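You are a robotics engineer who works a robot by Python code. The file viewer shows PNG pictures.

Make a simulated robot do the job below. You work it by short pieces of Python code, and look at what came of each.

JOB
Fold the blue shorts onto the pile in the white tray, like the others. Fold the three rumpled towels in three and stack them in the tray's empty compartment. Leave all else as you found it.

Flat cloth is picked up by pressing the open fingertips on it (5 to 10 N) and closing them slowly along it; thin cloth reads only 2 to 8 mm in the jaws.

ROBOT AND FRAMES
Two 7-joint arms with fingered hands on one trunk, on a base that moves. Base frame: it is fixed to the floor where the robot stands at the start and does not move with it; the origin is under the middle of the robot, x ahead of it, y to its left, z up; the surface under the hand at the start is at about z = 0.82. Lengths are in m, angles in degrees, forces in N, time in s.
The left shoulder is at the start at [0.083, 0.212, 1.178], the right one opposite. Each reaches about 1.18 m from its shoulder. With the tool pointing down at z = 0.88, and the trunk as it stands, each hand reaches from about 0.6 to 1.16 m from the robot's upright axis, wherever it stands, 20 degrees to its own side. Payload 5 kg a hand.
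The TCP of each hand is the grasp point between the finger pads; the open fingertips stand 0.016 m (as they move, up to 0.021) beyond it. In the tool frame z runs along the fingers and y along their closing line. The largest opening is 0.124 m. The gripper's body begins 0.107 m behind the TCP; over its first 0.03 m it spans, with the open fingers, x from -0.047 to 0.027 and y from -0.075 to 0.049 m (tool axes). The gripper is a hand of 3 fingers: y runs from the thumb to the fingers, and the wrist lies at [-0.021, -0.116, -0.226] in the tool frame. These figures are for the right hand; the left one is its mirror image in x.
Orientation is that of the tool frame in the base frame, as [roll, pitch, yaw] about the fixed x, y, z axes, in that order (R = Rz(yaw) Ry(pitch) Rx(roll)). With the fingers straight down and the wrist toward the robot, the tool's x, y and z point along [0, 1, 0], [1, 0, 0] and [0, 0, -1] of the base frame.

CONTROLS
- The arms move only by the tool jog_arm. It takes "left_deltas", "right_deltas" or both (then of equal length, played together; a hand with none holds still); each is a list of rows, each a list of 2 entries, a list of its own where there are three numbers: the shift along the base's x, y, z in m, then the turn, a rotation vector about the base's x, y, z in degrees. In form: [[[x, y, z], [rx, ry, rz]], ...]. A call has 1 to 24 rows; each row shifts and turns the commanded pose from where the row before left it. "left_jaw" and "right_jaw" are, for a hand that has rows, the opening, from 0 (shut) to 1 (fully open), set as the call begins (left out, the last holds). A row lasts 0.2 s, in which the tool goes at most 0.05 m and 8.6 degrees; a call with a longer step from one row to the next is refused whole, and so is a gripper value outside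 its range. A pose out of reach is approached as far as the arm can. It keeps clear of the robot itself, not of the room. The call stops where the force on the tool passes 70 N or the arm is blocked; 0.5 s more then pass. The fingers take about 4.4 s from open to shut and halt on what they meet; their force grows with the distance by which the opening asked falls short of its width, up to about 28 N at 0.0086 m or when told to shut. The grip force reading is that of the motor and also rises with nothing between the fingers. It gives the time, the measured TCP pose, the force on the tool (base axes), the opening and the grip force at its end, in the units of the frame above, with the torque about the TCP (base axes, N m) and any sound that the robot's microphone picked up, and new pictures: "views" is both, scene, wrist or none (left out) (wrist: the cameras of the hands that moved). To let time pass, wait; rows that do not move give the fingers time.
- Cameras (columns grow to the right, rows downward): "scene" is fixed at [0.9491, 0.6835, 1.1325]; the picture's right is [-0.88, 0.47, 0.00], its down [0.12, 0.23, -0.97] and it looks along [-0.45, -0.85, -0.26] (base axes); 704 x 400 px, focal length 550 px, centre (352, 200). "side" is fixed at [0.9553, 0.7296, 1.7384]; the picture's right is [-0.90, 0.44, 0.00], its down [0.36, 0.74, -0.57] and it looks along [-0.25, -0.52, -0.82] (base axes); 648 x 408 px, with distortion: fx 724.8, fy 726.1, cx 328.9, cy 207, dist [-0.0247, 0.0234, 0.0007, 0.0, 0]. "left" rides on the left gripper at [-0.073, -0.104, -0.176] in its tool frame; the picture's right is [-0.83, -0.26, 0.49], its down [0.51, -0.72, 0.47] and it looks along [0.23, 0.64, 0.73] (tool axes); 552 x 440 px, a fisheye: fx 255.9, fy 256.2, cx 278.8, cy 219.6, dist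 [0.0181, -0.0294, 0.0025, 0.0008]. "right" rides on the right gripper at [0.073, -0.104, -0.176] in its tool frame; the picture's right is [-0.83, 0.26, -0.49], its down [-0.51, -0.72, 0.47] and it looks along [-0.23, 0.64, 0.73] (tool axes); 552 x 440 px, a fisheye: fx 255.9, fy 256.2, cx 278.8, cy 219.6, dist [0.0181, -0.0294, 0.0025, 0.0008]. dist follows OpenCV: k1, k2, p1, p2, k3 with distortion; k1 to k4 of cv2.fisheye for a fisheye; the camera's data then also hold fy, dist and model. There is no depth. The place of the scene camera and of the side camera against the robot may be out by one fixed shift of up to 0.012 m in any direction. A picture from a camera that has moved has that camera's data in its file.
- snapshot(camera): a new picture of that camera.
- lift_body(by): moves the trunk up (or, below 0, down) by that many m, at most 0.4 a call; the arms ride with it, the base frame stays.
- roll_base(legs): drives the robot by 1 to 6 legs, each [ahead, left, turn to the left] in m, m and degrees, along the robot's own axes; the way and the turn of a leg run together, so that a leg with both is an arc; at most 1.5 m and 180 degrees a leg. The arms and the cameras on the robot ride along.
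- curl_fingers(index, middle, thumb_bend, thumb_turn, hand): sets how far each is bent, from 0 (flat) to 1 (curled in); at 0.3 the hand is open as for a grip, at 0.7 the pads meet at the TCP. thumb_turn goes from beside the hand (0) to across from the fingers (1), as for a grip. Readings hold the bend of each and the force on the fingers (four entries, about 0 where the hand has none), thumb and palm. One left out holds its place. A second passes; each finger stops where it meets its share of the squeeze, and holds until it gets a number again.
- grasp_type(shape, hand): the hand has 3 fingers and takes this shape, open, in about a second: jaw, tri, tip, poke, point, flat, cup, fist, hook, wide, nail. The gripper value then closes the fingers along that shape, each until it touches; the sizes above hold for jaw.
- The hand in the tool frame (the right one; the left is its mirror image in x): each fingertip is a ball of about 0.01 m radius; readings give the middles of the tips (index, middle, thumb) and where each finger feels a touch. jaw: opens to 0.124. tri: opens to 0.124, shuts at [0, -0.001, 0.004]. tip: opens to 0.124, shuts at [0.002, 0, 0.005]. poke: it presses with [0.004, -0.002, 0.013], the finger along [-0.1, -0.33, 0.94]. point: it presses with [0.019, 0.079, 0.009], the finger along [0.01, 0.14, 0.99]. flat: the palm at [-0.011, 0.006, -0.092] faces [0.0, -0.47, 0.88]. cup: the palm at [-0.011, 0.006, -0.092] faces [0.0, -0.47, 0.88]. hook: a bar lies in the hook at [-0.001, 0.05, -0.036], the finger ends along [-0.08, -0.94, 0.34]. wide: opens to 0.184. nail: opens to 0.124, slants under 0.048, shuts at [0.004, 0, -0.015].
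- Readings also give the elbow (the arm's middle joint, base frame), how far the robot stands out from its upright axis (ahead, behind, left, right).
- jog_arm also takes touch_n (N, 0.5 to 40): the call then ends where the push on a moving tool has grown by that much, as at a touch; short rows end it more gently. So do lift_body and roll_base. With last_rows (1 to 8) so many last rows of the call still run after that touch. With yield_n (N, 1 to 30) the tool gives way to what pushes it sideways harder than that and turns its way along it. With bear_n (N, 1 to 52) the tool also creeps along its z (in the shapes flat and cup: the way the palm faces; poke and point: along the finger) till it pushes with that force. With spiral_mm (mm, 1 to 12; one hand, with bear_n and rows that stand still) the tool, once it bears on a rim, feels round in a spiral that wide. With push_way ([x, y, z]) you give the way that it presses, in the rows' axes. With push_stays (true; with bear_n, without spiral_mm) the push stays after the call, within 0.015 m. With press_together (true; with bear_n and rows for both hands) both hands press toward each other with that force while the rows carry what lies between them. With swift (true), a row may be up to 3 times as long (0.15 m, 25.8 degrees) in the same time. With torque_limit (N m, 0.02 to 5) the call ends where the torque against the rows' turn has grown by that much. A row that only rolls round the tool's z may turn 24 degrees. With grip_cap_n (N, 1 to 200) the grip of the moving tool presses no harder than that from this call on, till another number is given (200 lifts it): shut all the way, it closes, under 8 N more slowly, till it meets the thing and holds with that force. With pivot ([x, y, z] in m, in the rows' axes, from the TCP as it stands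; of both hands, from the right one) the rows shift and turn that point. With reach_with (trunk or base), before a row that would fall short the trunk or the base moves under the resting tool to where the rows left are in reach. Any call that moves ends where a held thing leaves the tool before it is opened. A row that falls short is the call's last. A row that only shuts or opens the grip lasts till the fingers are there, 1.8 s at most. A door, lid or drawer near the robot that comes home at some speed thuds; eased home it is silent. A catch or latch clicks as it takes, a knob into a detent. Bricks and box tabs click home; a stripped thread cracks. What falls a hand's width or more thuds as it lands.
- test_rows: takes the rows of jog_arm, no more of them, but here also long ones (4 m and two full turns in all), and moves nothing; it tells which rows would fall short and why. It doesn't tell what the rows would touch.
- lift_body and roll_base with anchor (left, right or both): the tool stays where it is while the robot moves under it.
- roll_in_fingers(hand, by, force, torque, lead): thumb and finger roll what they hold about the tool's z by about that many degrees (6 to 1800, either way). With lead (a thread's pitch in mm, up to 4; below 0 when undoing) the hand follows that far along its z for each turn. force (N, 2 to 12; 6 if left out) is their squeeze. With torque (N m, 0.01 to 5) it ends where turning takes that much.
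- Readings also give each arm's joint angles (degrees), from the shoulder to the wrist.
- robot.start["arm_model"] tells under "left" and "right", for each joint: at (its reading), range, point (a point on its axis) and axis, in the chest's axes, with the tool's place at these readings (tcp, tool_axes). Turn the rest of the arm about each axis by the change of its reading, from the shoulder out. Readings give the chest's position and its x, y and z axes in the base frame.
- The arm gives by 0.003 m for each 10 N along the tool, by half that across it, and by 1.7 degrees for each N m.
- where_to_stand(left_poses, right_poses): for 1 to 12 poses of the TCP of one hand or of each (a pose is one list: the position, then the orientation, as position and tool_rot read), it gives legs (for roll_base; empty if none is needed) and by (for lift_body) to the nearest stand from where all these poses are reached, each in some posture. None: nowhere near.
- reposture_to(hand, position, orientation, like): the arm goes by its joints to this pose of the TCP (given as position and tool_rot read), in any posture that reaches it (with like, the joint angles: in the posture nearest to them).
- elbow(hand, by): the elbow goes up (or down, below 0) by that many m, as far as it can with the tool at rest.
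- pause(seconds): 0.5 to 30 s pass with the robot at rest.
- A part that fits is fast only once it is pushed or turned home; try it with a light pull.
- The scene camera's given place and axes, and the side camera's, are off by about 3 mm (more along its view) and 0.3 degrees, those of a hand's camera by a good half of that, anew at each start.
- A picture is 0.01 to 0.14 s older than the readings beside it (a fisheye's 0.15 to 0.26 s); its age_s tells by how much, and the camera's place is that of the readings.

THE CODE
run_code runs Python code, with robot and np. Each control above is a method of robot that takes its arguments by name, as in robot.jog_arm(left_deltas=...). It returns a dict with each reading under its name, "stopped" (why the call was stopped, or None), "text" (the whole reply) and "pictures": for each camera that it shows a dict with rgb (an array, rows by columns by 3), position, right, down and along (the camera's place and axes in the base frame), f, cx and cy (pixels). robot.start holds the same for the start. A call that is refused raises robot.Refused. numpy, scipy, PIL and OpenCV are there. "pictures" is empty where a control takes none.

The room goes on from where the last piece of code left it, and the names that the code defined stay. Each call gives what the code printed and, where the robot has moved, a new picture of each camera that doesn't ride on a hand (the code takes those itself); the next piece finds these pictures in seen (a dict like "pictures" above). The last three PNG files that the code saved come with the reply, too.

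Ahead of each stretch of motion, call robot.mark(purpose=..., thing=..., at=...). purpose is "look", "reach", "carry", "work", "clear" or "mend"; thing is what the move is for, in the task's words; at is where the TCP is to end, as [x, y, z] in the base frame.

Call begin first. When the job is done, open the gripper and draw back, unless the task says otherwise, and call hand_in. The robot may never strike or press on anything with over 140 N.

Request:
begin()

```text
The code runs in /workdir/runs/start0.
time: 0.0
left_position: [0.6769, 0.3436, 0.9132]
left_tool_rot: [179.6, 0.0, 89.8]
left_contact_force: [0.0, 0.0, 0.0]
left_torque: [0.0, 0.0, 0.0]
left_gripper_width: 0.1235
left_grasp_force: 0.2
left_shape: jaw
left_bend: [0.3, 0.3, 0.3, 0.97]
left_finger forces: [0.0, 0.0, 0.0, 0.0, 0.0, 0.0]
left_fingertips: [[-0.0093, 0.0709, 0.0043], [0.0155, 0.0719, 0.0053], [-0.0002, -0.0716, 0.002]]
left_joint angles: [55.4, 18.7, 9.7, 123.1, 21.9, -110.8, 2.4]
left_elbow: [0.2989, 0.3712, 0.7801]
right_position: [0.6338, -0.284, 1.0053]
right_tool_rot: [-179.7, 0.1, 89.6]
right_contact_force: [0.0, 0.0, 0.0]
right_torque: [0.0, 0.0, 0.0]
right_gripper_width: 0.1239
right_grasp_force: 0.0
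right_shape: jaw
right_bend: [0.3, 0.3, 0.3, 0.97]
right_finger forces: [0.0, 0.0, 0.1, 0.0, 0.0, 0.0]
right_fingertips: [[0.0088, 0.0711, 0.0041], [-0.0161, 0.0721, 0.0045], [0.0001, -0.0716, 0.0015]]
right_joint angles: [77.8, 60.8, -30.3, 130.9, -124.0, 95.8, -130.2]
right_elbow: [0.2849, -0.6197, 1.0281]
trunk travel left (down, up): [-0.372, 0.192]
robot x, y, heading: [-0.0003, -0.0011, -0.1]
stands out: [0.77, 0.28, 0.45, 0.72]
chest position: [0.0659, 0.0001, 1.1879]
chest axes: [[0.8535, 0.0, -0.5211], [0.0, 1.0, 0.0], [0.5211, 0.0, 0.8535]]
at 0 s; pictures: scene, side
```

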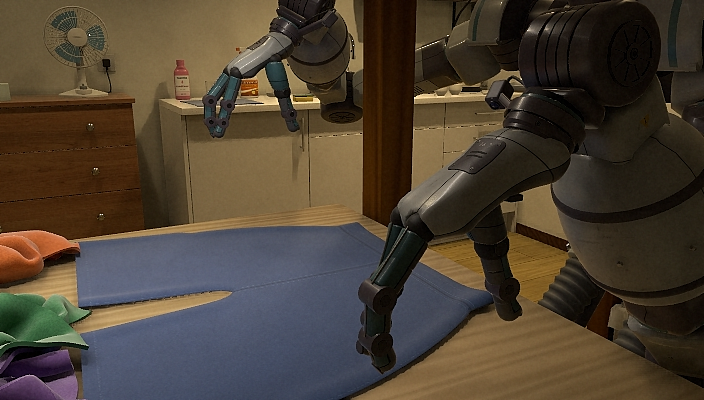

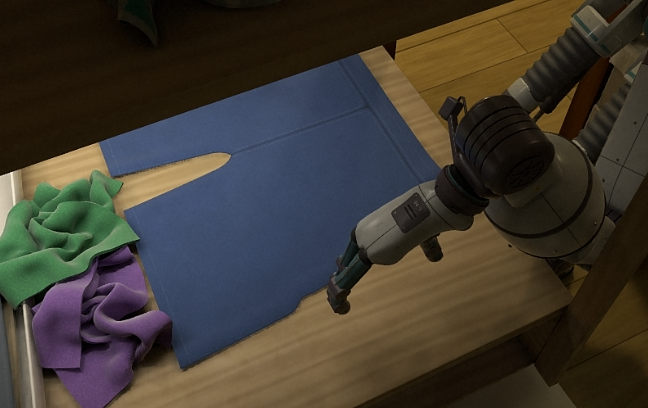

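```python
from PIL import Image
import cv2, json
print(robot.start.keys())
print({k:(v if k!='rgb' else v.shape) for k,v in robot.start['pictures']['scene'].items()})
print({k:(v if k!='rgb' else v.shape) for k,v in robot.start['pictures']['side'].items()})
print(robot.start['arm_model'])
def save(pic,name,s=2):
    im=Image.fromarray(pic['rgb']); im=im.resize((int(im.width*s),int(im.height*s)),Image.LANCZOS); im.save(name)
L=robot.snapshot(camera='left'); R=robot.snapshot(camera='right')
print(L['text'])
pl=L['pictures']['left']; pr=R['pictures']['right']
print({k:(v if k!='rgb' else v.shape) for k,v in pl.items()})
print({k:(v if k!='rgb' else v.shape) for k,v in pr.items()})
save(pl,'l.png'); save(pr,'r.png'); save(robot.start['pictures']['side'],'side.png')
```

```text
dict_keys(['stopped', 'text', 'time', 'left_position', 'left_tool_rot', 'left_contact_force', 'left_torque', 'left_gripper_width', 'left_grasp_force', 'left_shape', 'left_bend', 'left_finger forces', 'left_fingertips', 'left_joint angles', 'left_elbow', 'right_position', 'right_tool_rot', 'right_contact_force', 'right_torque', 'right_gripper_width', 'right_grasp_force', 'right_shape', 'right_bend', 'right_finger forces', 'right_fingertips', 'right_joint angles', 'right_elbow', 'trunk travel left (down, up)', 'robot x, y, heading', 'stands out', 'chest position', 'chest axes', 'pictures', 'arm_model'])
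{'position': array([0.9491, 0.6835, 1.1325]), 'right': array([-0.8832,  0.4691,  0.    ]), 'down': array([ 0.1208,  0.2274, -0.9663]), 'along': array([-0.4533, -0.8534, -0.2575]), 'f': 549.5, 'cx': 352.0, 'cy': 200.0, 'age_s': 0.032, 'rgb': (400, 704, 3)}
{'position': array([0.9553, 0.7296, 1.7384]), 'right': array([-0.9001,  0.4357,  0.    ]), 'down': array([ 0.3566,  0.7368, -0.5743]), 'along': array([-0.2502, -0.517 , -0.8186]), 'f': 724.8, 'cx': 328.9, 'cy': 207.0, 'fy': 726.1, 'dist': array([-0.0247,  0.0234,  0.0007,  0.    ,  0.    ]), 'model': 'radial', 'age_s': 0.038, 'rgb': (408, 648, 3)}
{'left': {'at': [55.41, 18.7, 9.67, 123.09, 21.87, -110.85, 2.4], 'range': [[-66.0, 170.0], [-23.0, 147.0], [-147.0, 147.0], [2.0, 144.0], [-164.0, 164.0], [-115.0, 115.0], [-172.0, 172.0]], 'point': [[0.02, 0.1279, 0.0], [0.02, 0.2117, 0.0], [0.1319, 0.2577, -0.0772], [0.4115, 0.3708, -0.227], [0.4459, 0.3777, -0.0855], [0.4478, 0.3651, 0.2145], [0.499, 0.365, 0.1946]], 'axis': [[0.0, -1.0, 0.0], [0.5677, 0.0, 0.8232], [-0.7797, -0.3207, 0.5377], [0.3556, -0.9337, -0.0413], [-0.006, 0.0418, -0.9991], [-0.0182, -0.999, -0.0417], [-0.9322, 0.0019, 0.3619]], 'slides': [False, False, False, False, False, False, False], 'tcp': [0.6649, 0.3435, 0.0838], 'tool_axes': [[0.003, 1.0, 0.0027], [0.85, -0.004, 0.5267], [0.5267, 0.0007, -0.85]]}, 'right': {'at': [77.78, 60.79, -30.27, 130.93, -123.97, 95.84, -130.2], 'range': [[-66.0, 170.0], [-23.0, 147.0], [-147.0, 147.0], [2.0, 144.0], [-164.0, 164.0], [-115.0, 115.0], [-172.0, 172.0]], 'point': [[0.02, -0.128, 0.0], [0.02, -0.2117, 0.0], [0.0884, -0.337, -0.0148], [0.2701, -0.6205, -0.0225], [0.3188, -0.5313, 0.0821], [0.364, -0.3038, 0.2728], [0.4151, -0.3042, 0.2523]], 'axis': [[0.0, -1.0, 0.0], [-0.2117, 0.0, -0.9773], [0.4769, -0.8729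, -0.1033], [-0.6301, -0.4214, 0.6522], [0.1506, 0.7576, 0.635], [-0.2797, 0.6488, -0.7077], [0.928, -0.0065, -0.3726]], 'slides': [False, False, False, False, False, False, False], 'tcp': [0.5799, -0.2839, 0.1397], 'tool_axes': [[0.0076, 1.0, 0.0016], [0.856, -0.0074, 0.5169], [0.5168, -0.0026, -0.8561]]}}
taken
{'position': array([0.5713, 0.2715, 1.0884]), 'right': array([-0.2621, -0.8291, -0.4938]), 'down': array([-0.7164,  0.51  , -0.476 ]), 'along': array([ 0.6465,  0.229 , -0.7277]), 'f': 255.9, 'cx': 278.8, 'cy': 219.6, 'fy': 256.2, 'dist': array([ 0.0181, -0.0294,  0.0025,  0.0008]), 'model': 'fisheye', 'age_s': 0.198, 'rgb': (440, 552, 3)}
{'position': array([ 0.5319, -0.2098,  1.1817]), 'right': array([ 0.2581, -0.8305,  0.4936]), 'down': array([-0.7278, -0.5032, -0.466 ]), 'along': array([ 0.6354, -0.2389, -0.7343]), 'f': 255.9, 'cx': 278.8, 'cy': 219.6, 'fy': 256.2, 'dist': array([ 0.0181, -0.0294,  0.0025,  0.0008]), 'model': 'fisheye', 'age_s': 0.244, 'rgb': (440, 552, 3)}
at 0 s; pictures: l.png, r.png, side.png
```

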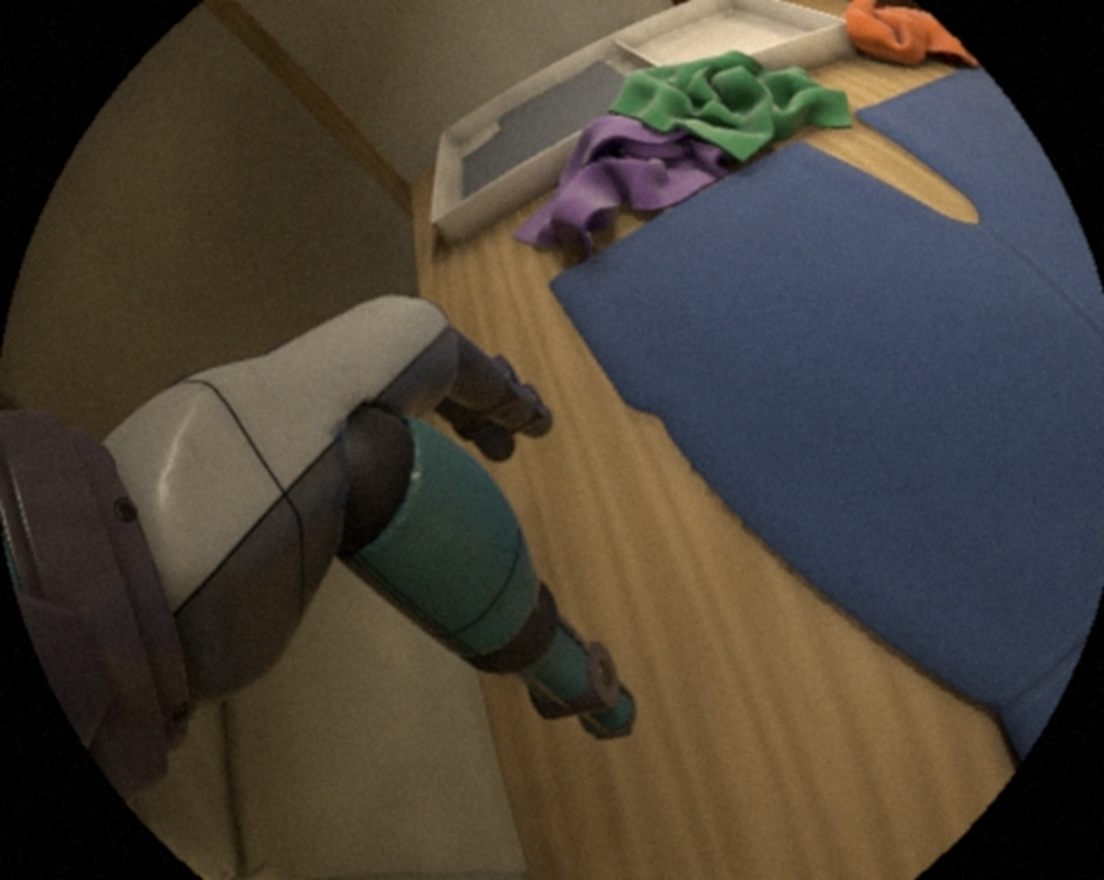

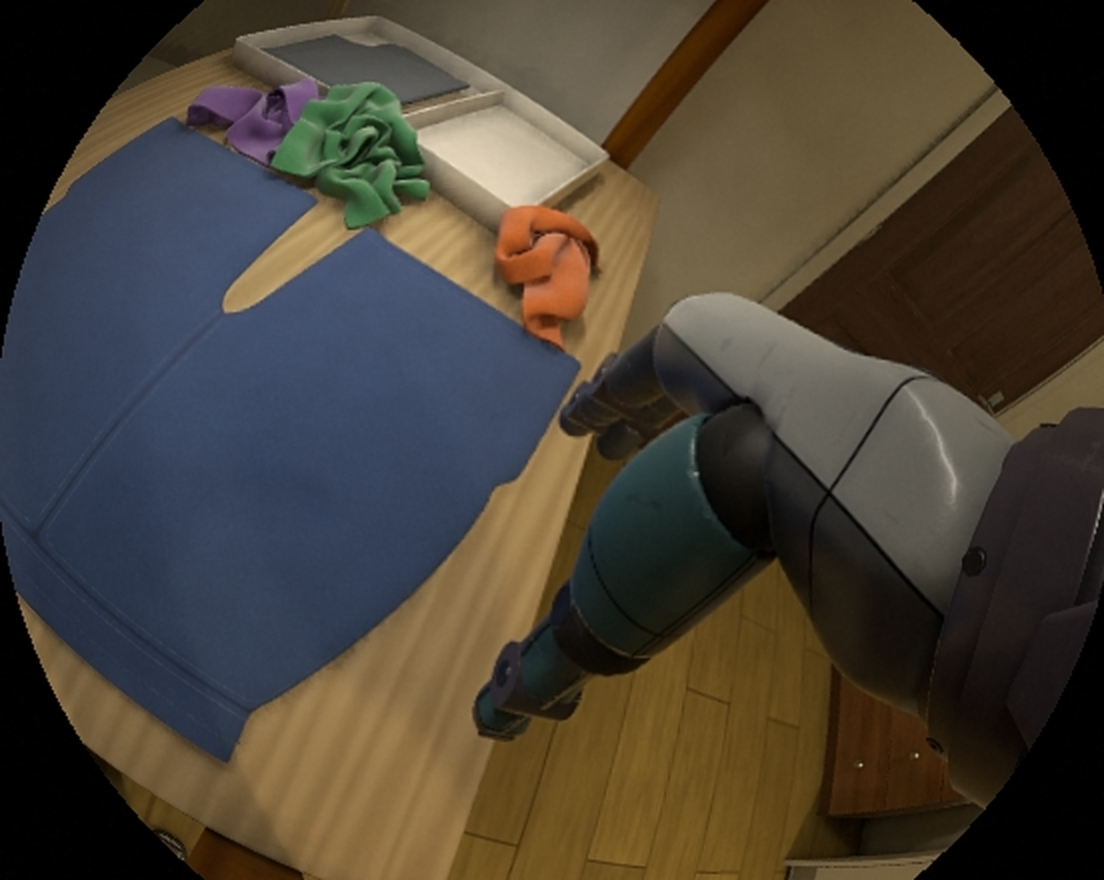

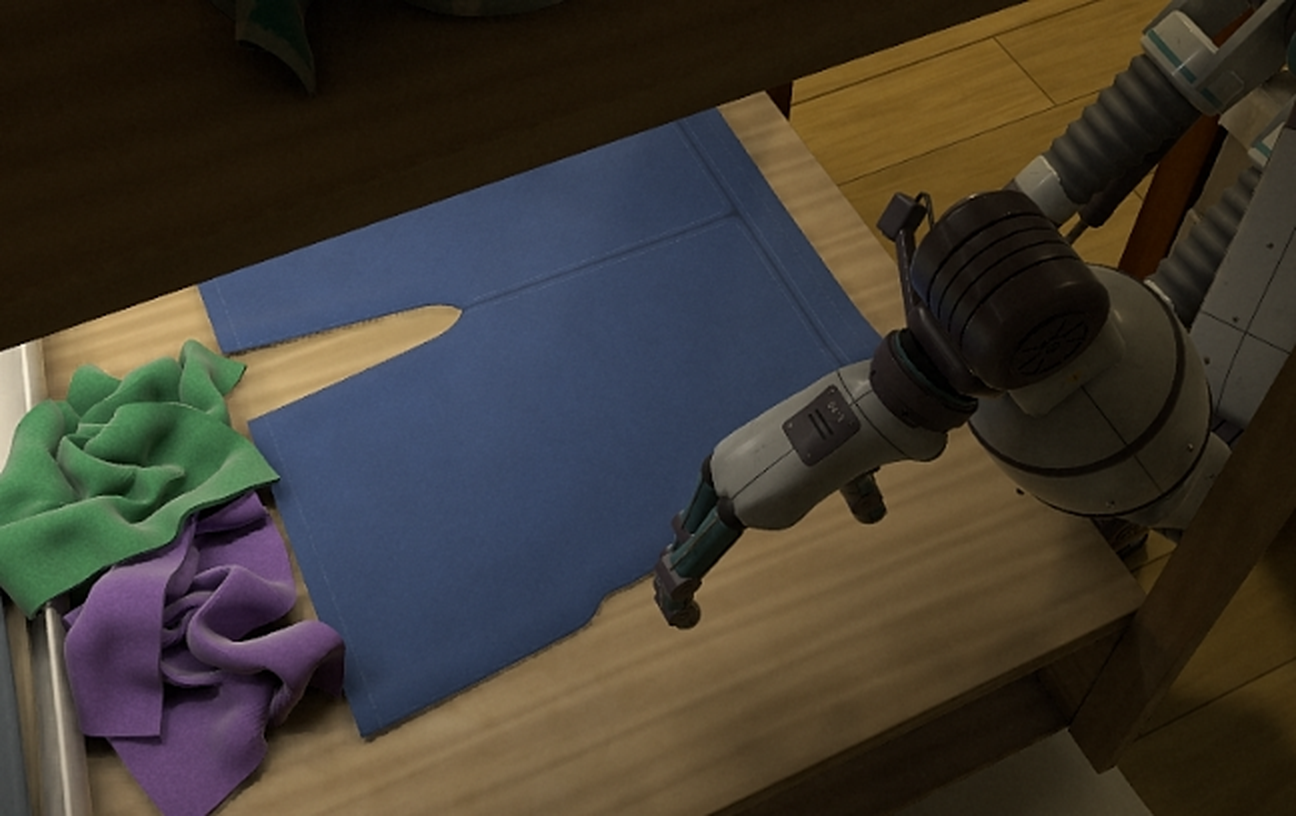

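```python
from scipy.spatial.transform import Rotation as Rot
def cam_R(p): return np.array([p['right'],p['down'],p['along']],float)
def project(p,P):
    P=np.asarray(P,float); sh=P.shape[:-1]
    X=(P.reshape(-1,3)-np.asarray(p['position']))@cam_R(p).T
    fx=p['f']; fy=p.get('fy',fx); m=p.get('model',None)
    if m=='fisheye':
        r=np.hypot(X[:,0],X[:,1]); th=np.arctan2(r,X[:,2]); k=p['dist']
        td=th*(1+k[0]*th**2+k[1]*th**4+k[2]*th**6+k[3]*th**8)
        u=fx*td*X[:,0]/np.maximum(r,1e-9)+p['cx']; v=fy*td*X[:,1]/np.maximum(r,1e-9)+p['cy']
        bad=th>1.45
    else:
        z=np.maximum(X[:,2],1e-6); x=X[:,0]/z; y=X[:,1]/z; bad=X[:,2]<=0.01
        if m=='radial':
            k1,k2,p1,p2,k3=p['dist']; r2=x*x+y*y; bad|=r2>1.5
            f=1+k1*r2+k2*r2**2+k3*r2**3
            x,y=x*f+2*p1*x*y+p2*(r2+2*x*x), y*f+p1*(r2+2*y*y)+2*p2*x*y
        u=fx*x+p['cx']; v=fy*y+p['cy']
    u[bad]=-1e4; v[bad]=-1e4
    return np.stack([u,v],-1).reshape(*sh,2)
def ray(p,u,v):
    fx=p['f']; fy=p.get('fy',fx); m=p.get('model',None)
    x=(u-p['cx'])/fx; y=(v-p['cy'])/fy
    if m=='fisheye':
        td=np.hypot(x,y); th=td; k=p['dist']
        for _ in range(30):
            f=th*(1+k[0]*th**2+k[1]*th**4+k[2]*th**6+k[3]*th**8)-td
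            d=1+3*k[0]*th**2+5*k[1]*th**4+7*k[2]*th**6+9*k[3]*th**8
            th-=f/d
        d=np.array([np.sin(th)*x/max(td,1e-9),np.sin(th)*y/max(td,1e-9),np.cos(th)])
    elif m=='radial':
        K=np.array([[fx,0,p['cx']],[0,fy,p['cy']],[0,0,1]])
        q=cv2.undistortPoints(np.array([[[u,v]]],float),K,np.array(p['dist'],float))[0,0]
        d=np.array([q[0],q[1],1.])
    else: d=np.array([x,y,1.])
    d=cam_R(p).T@d
    return d/np.linalg.norm(d)
def onz(p,u,v,z=0.82):
    d=ray(p,u,v); o=np.asarray(p['position']); return o+d*(z-o[2])/d[2]
def tri(obs):
    A=np.zeros((3,3)); b=np.zeros(3)
    for p,u,v in obs:
        d=ray(p,u,v); M=np.eye(3)-np.outer(d,d); A+=M; b+=M@np.asarray(p['position'])
    X=np.linalg.solve(A,b)
    res=[np.linalg.norm(np.cross(ray(p,u,v),X-np.asarray(p['position']))) for p,u,v in obs]
    return X.round(4),np.round(res,4)
def ortho(p,xr=(0.4,1.6),yr=(-0.55,0.6),z=0.82,res=0.0012,grid=0.1,gain=1.0):
    xs=np.arange(xr[1],xr[0],-res); ys=np.arange(yr[1],yr[0],-res)
    Y,X=np.meshgrid(ys,xs); P=np.stack([X,Y,np.full_like(X,z)],-1)
    uv=project(p,P).astype(np.float32)
    im=cv2.remap(p['rgb'],uv[...,0],uv[...,1],cv2.INTER_CUBIC)
    im=np.clip(im.astype(float)*gain,0,255).astype(np.uint8)
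    if grid:
        ov=im.copy()
        for x in np.arange(np.ceil(xr[0]/grid)*grid,xr[1],grid):
            r=int(round((xr[1]-x)/res)); cv2.line(ov,(0,r),(im.shape[1],r),(255,255,255),1)
        for y in np.arange(np.ceil(yr[0]/grid)*grid,yr[1],grid):
            c=int(round((yr[1]-y)/res)); cv2.line(ov,(c,0),(c,im.shape[0]),(255,255,255),1)
        im=cv2.addWeighted(ov,0.3,im,0.7,0)
        for x in np.arange(np.ceil(xr[0]/grid)*grid,xr[1],grid):
            r=int(round((xr[1]-x)/res)); cv2.putText(im,'%.2f'%x,(2,r-2),0,0.42,(255,255,0),1)
        for y in np.arange(np.ceil(yr[0]/grid)*grid,yr[1],grid):
            c=int(round((yr[1]-y)/res)); cv2.putText(im,'%.2f'%y,(c+2,12),0,0.42,(255,255,0),1)
    return im
def sv(im,name): Image.fromarray(im).save(name)
S0=robot.start['pictures']
sv(ortho(S0['side'],gain=1.3),'o_side.png'); sv(ortho(pl,gain=1.3),'o_l.png'); sv(ortho(pr,gain=1.2),'o_r.png')
print('crotch',tri([(S0['side'],461/2,313/2),(S0['scene'],232,293),(pl,978/2,221/2),(pr,224/2,310/2)]))
print('left hem outer',tri([(S0['side'],367/2,738/2),(pl,551/2,285/2),(pr,174/2,117/2)]))
print('left hem inner',tri([(S0['side'],248/2,421/2),(pl,805/2,143/2),(pr,317/2,200/2)]))
print('right hem inner',tri([(S0['side'],222/2,353/2),(pl,858/2,114/2),(pr,369/2,228/2),(S0['scene'],78,307)]))
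```

```text
crotch (array([ 0.7726, -0.005 ,  0.8216]), array([0.0046, 0.0055, 0.0022, 0.0019]))
left hem outer (array([0.9693, 0.3048, 0.8237]), array([0.004 , 0.0049, 0.0055]))
left hem inner (array([0.9602, 0.0247, 0.8243]), array([0.0038, 0.0007, 0.0034]))
right hem inner (array([ 0.959 , -0.0478,  0.8248]), array([0.0043, 0.0027, 0.0022, 0.0051]))
at 0 s; pictures: o_side.png, o_l.png, o_r.png
```

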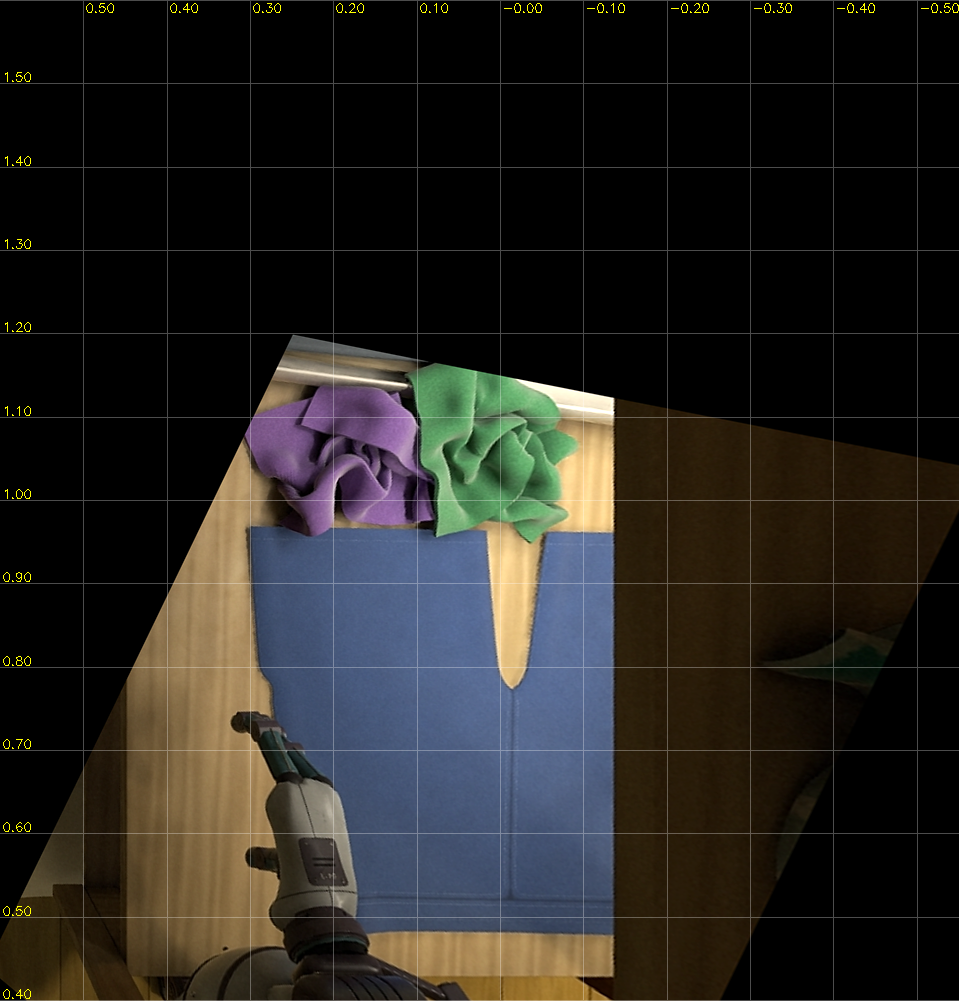

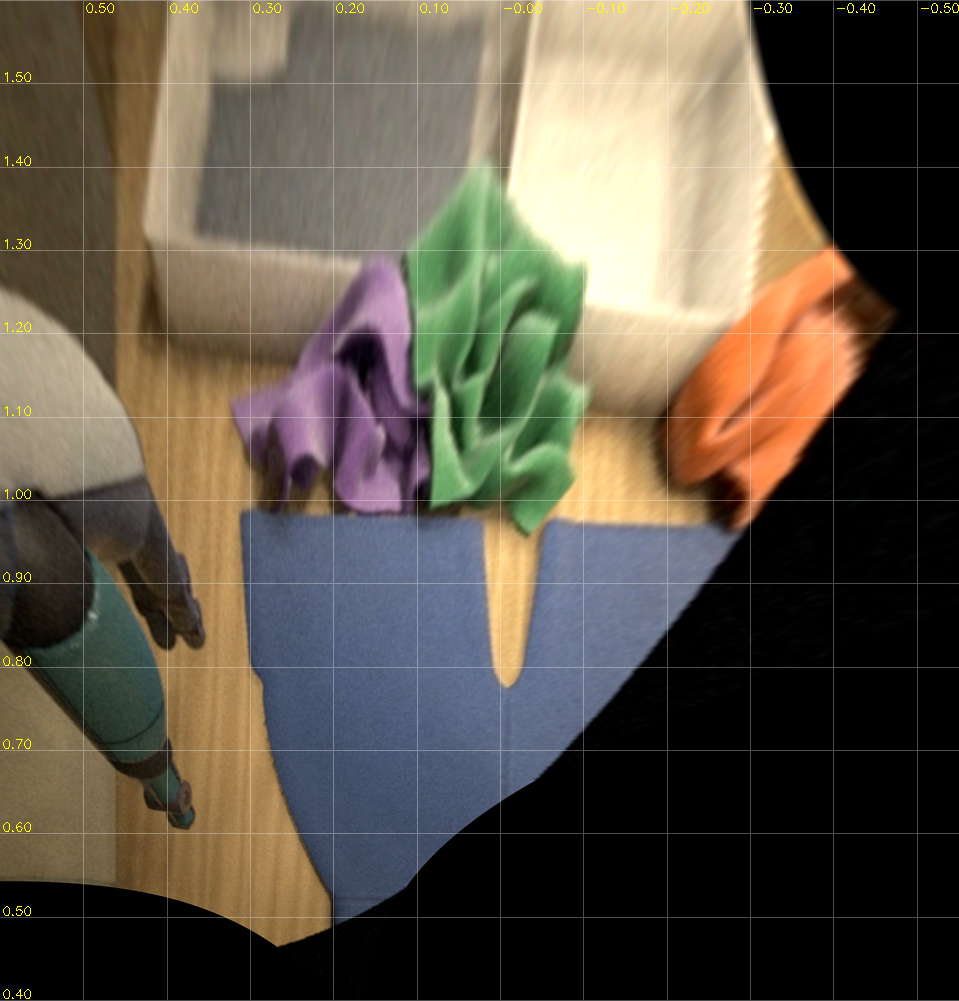

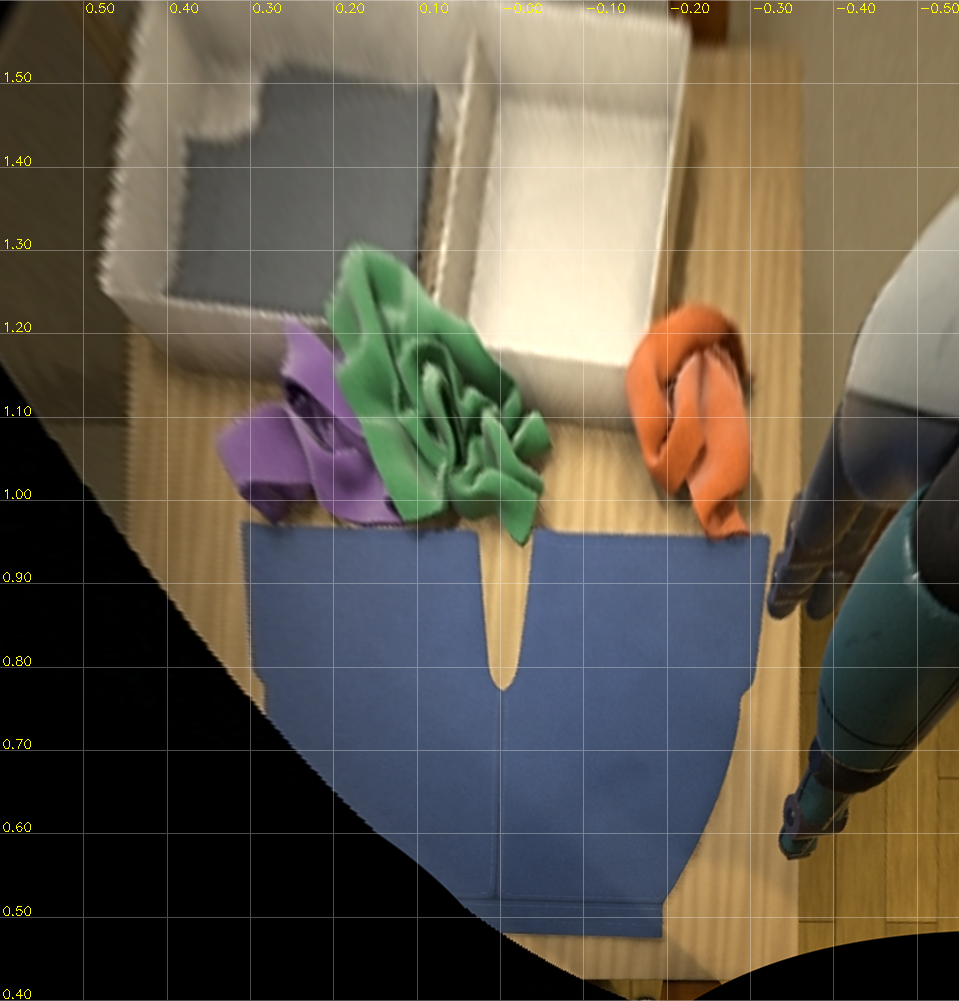

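```python
def crop(p,u0,v0,u1,v1,name,s=4,gamma=1.0):
    a=p['rgb'][v0:v1,u0:u1].astype(float)/255
    a=(a**gamma*255).astype(np.uint8)
    Image.fromarray(a).resize((int((u1-u0)*s),int((v1-v0)*s)),Image.BICUBIC).save(name)
crop(S0['scene'],0,0,704,400,'a.png',2,0.6)
crop(S0['side'],0,0,648,408,'b.png',2,0.5)
crop(pr,80,0,340,180,'c.png',5,0.8)
```

```text
at 0 s; pictures: a.png, b.png, c.png
```

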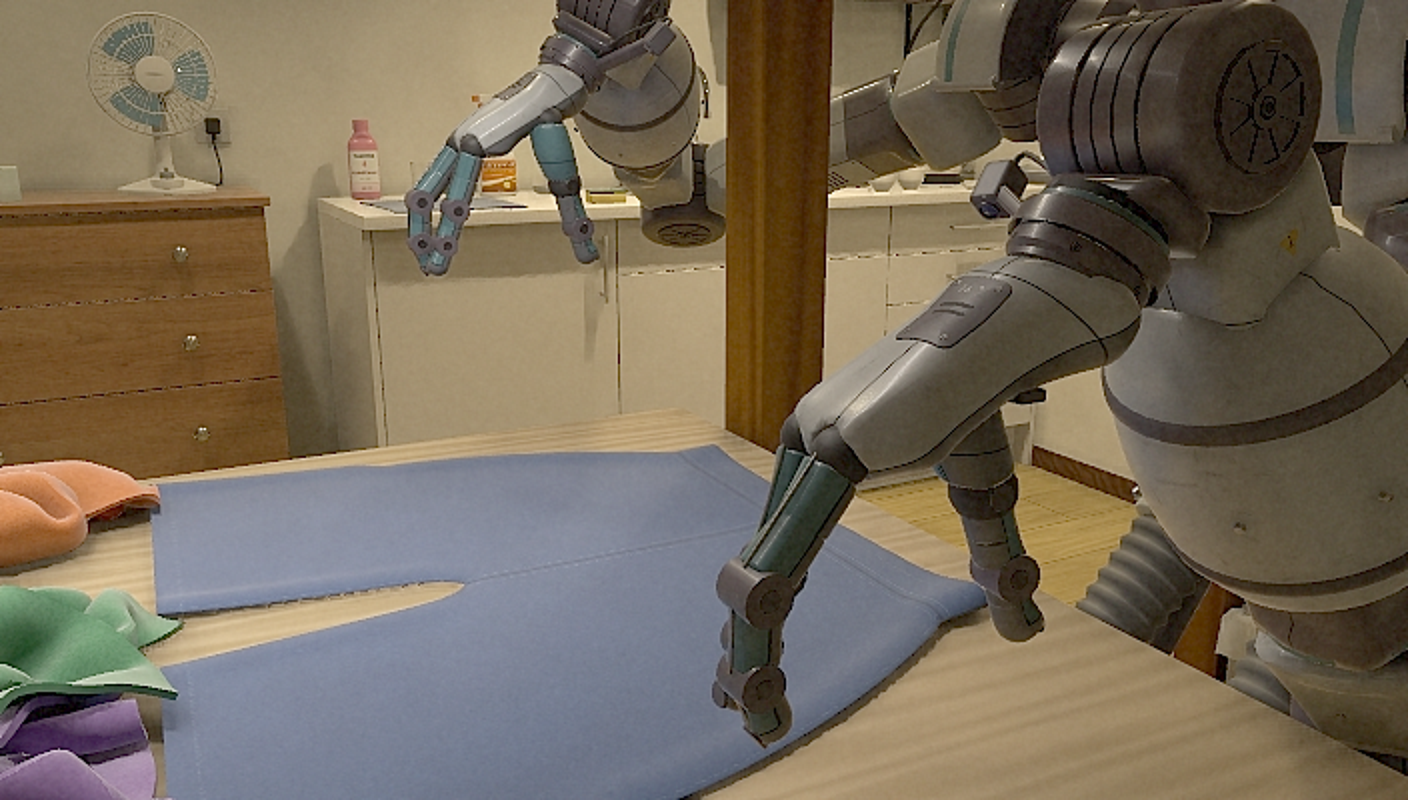

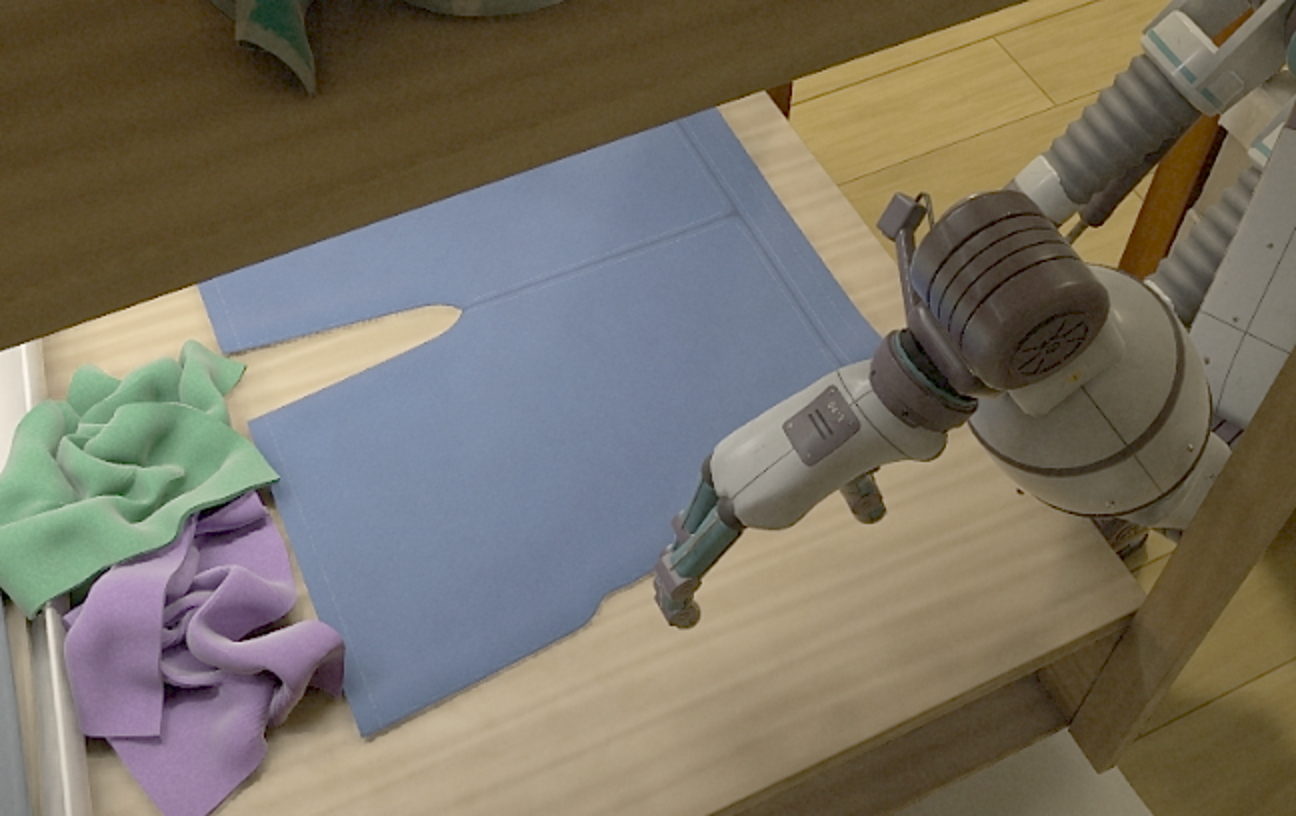

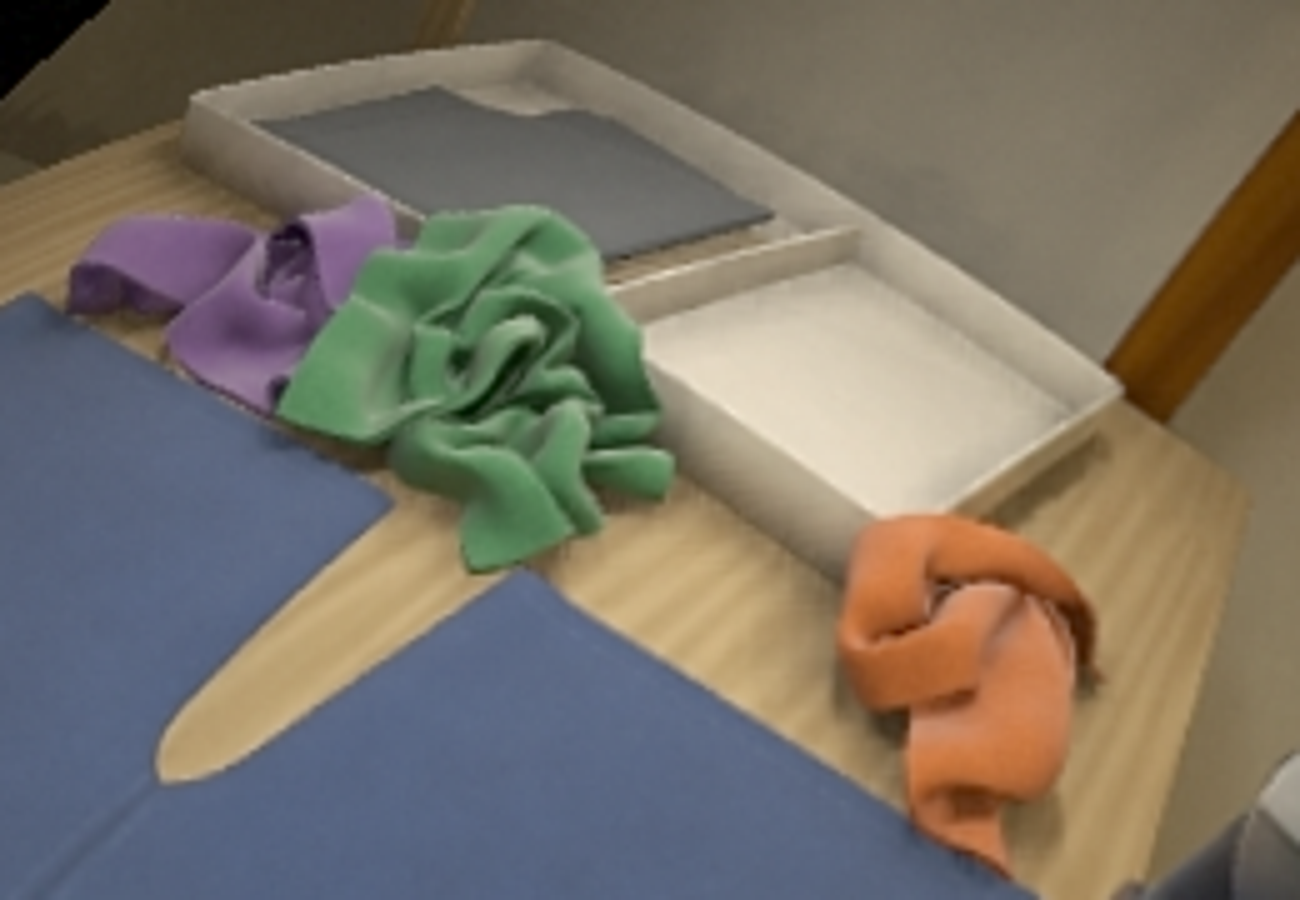

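```python
sd=S0['side']; sc=S0['scene']
def onx(p,u,v,x):
    d=ray(p,u,v); o=np.asarray(p['position']); return o+d*(x-o[0])/d[0]
def ony(p,u,v,y):
    d=ray(p,u,v); o=np.asarray(p['position']); return o+d*(y-o[1])/d[1]
np.set_printoptions(precision=4,suppress=True)
print('foot',[onz(sd,u/2,v/2,0) for u,v in [(1070,727),(1098,772),(1113,767)]])
print('table corner',onz(sd,1143/2,598/2))
for u,v in [(1296,370),(1143,598),(1296,510),(1113,767),(1070,727)]:
    d=ray(sd,u/2,v/2); print(u,v,d, 'az',np.degrees(np.arctan2(d[1],d[0])))
print('post scene')
for u,v in [(726,10),(725,420),(833,10),(823,380),(765,200)]:
    print(onx(sc,u/2,v/2,0.42),onx(sc,u/2,v/2,0.38),onx(sc,u/2,v/2,0.35))
print('side post',[onx(sd,u/2,v/2,0.35) for u,v in [(792,84),(790,118)]])
print('right cam post',[onz(pr,u/2,v/2,0.82) for u,v in [(208,828),(297,872),(188,858)]])
print('far post',[onx(pr,u/2,v/2,1.55) for u,v in [(603,147),(628,168),(717,0),(768,0)]])
print('left cam thing',[ray(pl,u/2,v/2) for u,v in [(205,5),(410,205),(225,705),(240,870)]])
print('shelf edge',[ray(sd,u/2,v/2) for u,v in [(0,350),(1030,0)]])
crop(pl,0,0,552,440,'a.png',2,0.5)
crop(pr,0,0,552,440,'b.png',2,0.6)
```

```text
foot [array([0.1627, 0.2987, 0.    ]), array([0.1658, 0.3636, 0.    ]), array([0.145 , 0.3665, 0.    ])]
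table corner [0.433 0.444 0.82 ]
1296 370 [-0.6025 -0.3172 -0.7324] az -152.2343965193211
1143 598 [-0.4772 -0.261  -0.8391] az -151.3280674945702
1296 510 [-0.5701 -0.2516 -0.7821] az -156.1822302779642
1113 767 [-0.4151 -0.186  -0.8906] az -155.86183747578147
1070 727 [-0.4047 -0.22   -0.8876] az -151.4667598488063
post scene
[ 0.42   -0.2687  1.2204] [ 0.38   -0.3406  1.2271] [ 0.35   -0.3946  1.2321]
[ 0.42   -0.2665  0.8215] [ 0.38   -0.3384  0.798 ] [ 0.35   -0.3922  0.7803]
[ 0.42   -0.0919  1.2078] [ 0.38   -0.1505  1.2135] [ 0.35   -0.1945  1.2178]
[ 0.42   -0.091   0.9022] [ 0.38   -0.1495  0.8848] [ 0.35   -0.1935  0.8717]
[ 0.42   -0.1932  1.0501] [ 0.38   -0.2595  1.0439] [ 0.35   -0.3092  1.0392]
side post [array([ 0.35  , -0.2105,  0.7348]), array([ 0.35  , -0.208 ,  0.6907])]
right cam post [array([ 0.424 , -0.1973,  0.82  ]), array([ 0.4223, -0.2602,  0.82  ]), array([ 0.3934, -0.1912,  0.82  ])]
far post [array([ 1.55  , -0.209 ,  0.8329]), array([ 1.55  , -0.2746,  0.8257]), array([ 1.55  , -0.2053,  1.2155]), array([ 1.55  , -0.2718,  1.278 ])]
left cam thing [array([0.9336, 0.2159, 0.2859]), array([ 0.9376,  0.2023, -0.2827]), array([ 0.2564,  0.8685, -0.4243]), array([-0.049 ,  0.8988, -0.4356])]
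shelf edge [array([ 0.1311, -0.6803, -0.7211]), array([-0.5452, -0.5745, -0.6105])]
at 0 s; pictures: a.png, b.png
```

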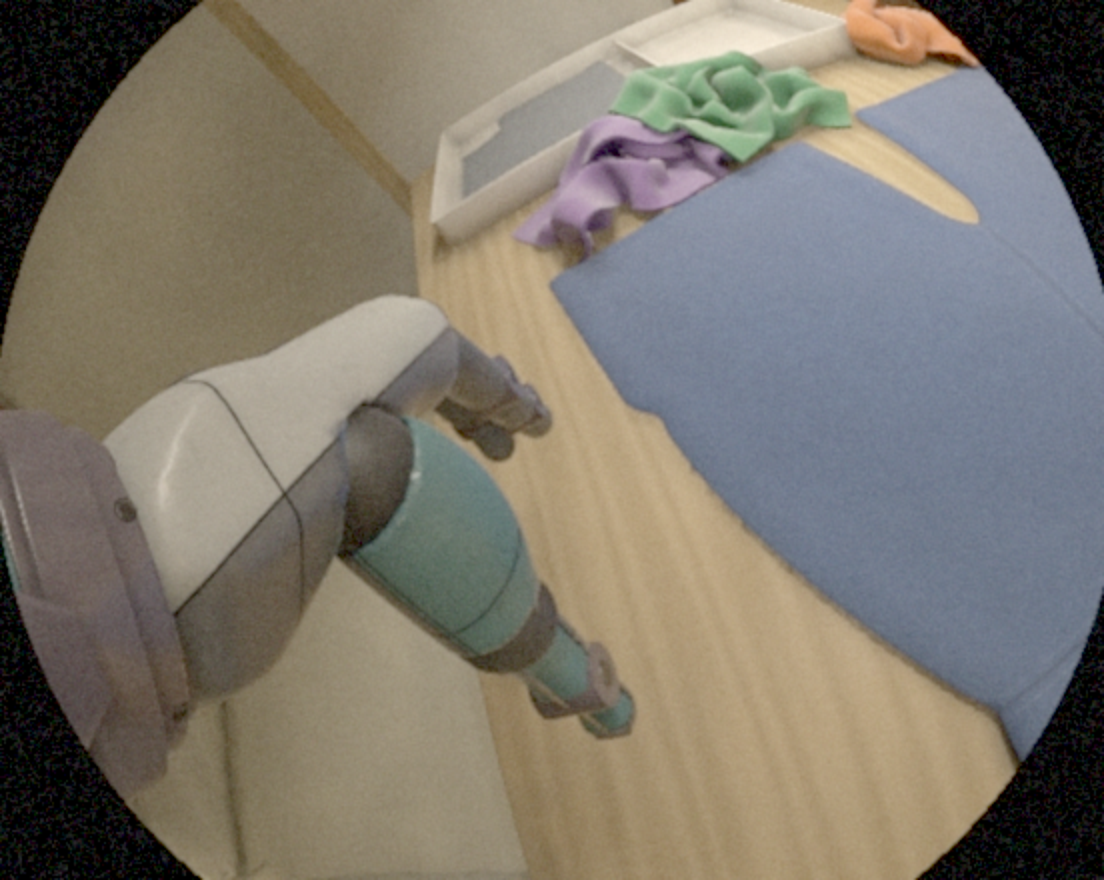

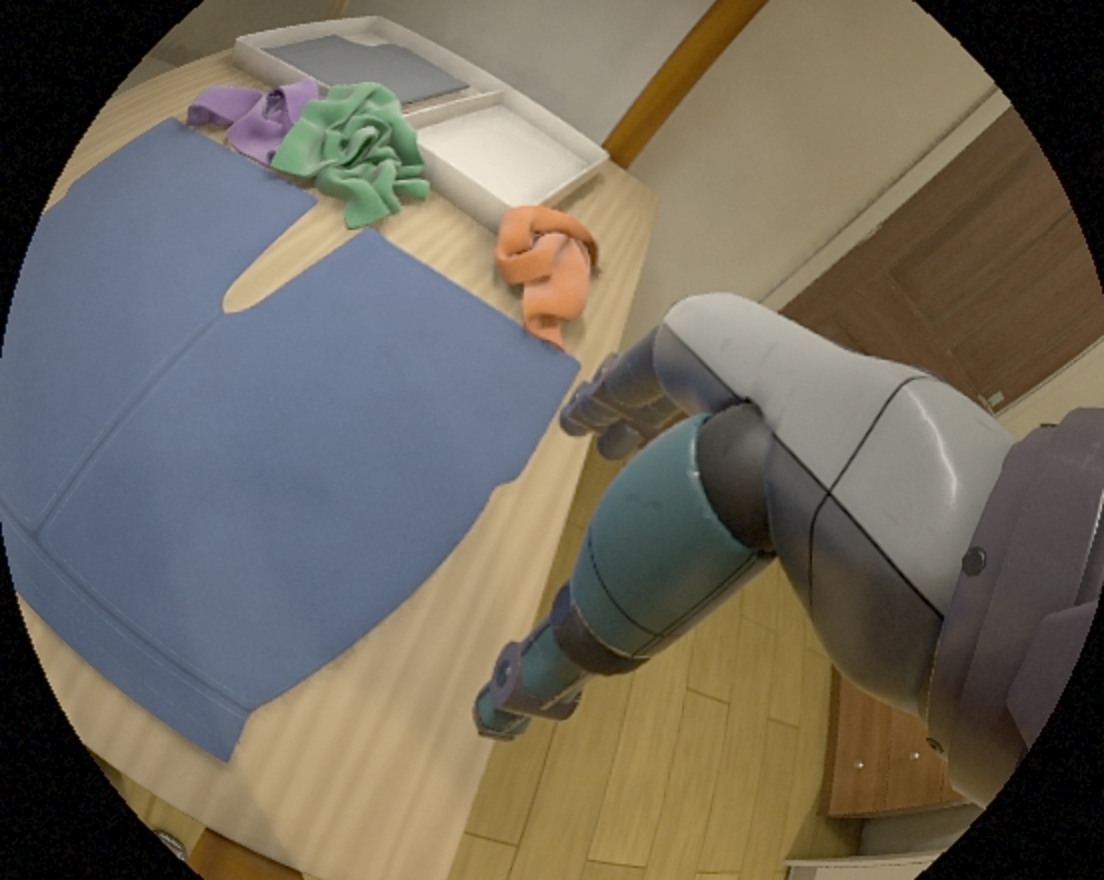

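```python
import time
sv(ortho(pr,xr=(-0.8,2.6),yr=(-2.8,0.4),z=0.0,res=0.004,grid=0.2,gain=1.5),'a.png')
sv(ortho(sc,xr=(-2.4,1.2),yr=(-3.2,0.4),z=0.0,res=0.004,grid=0.2,gain=1.5),'b.png')
sv(ortho(sd,xr=(-0.8,1.4),yr=(-1.4,0.8),z=0.0,res=0.0025,grid=0.2,gain=2),'c.png')
print('tray',tri([(pl,432/2,222/2),(pr,236/2,38/2)]),tri([(pl,441/2,130/2),(pr,378/2,16/2)]),tri([(pl,612/2,38/2),(pr,502/2,92/2)]))
print('pile',tri([(pl,498/2,121/2),(pr,(80+490/5),112/5)]),tri([(pl,604/2,59/2),(pr,(80+773/5),213/5)]),tri([(pl,463/2,158/2),(pr,(80+435/5),86/5)]))
```

```text
tray (array([1.1669, 0.3935, 0.868 ]), array([0.0053, 0.0053])) (array([1.5158, 0.3399, 0.8742]), array([0.0103, 0.0103])) (array([1.4585, 0.0054, 0.864 ]), array([0.0111, 0.0111]))
pile (array([1.3252, 0.2528, 0.8733]), array([0.013, 0.013])) (array([1.4086, 0.0521, 0.8563]), array([0.0047, 0.0047])) (array([1.3655, 0.3306, 0.8522]), array([0.006, 0.006]))
at 0 s; pictures: a.png, b.png, c.png
```

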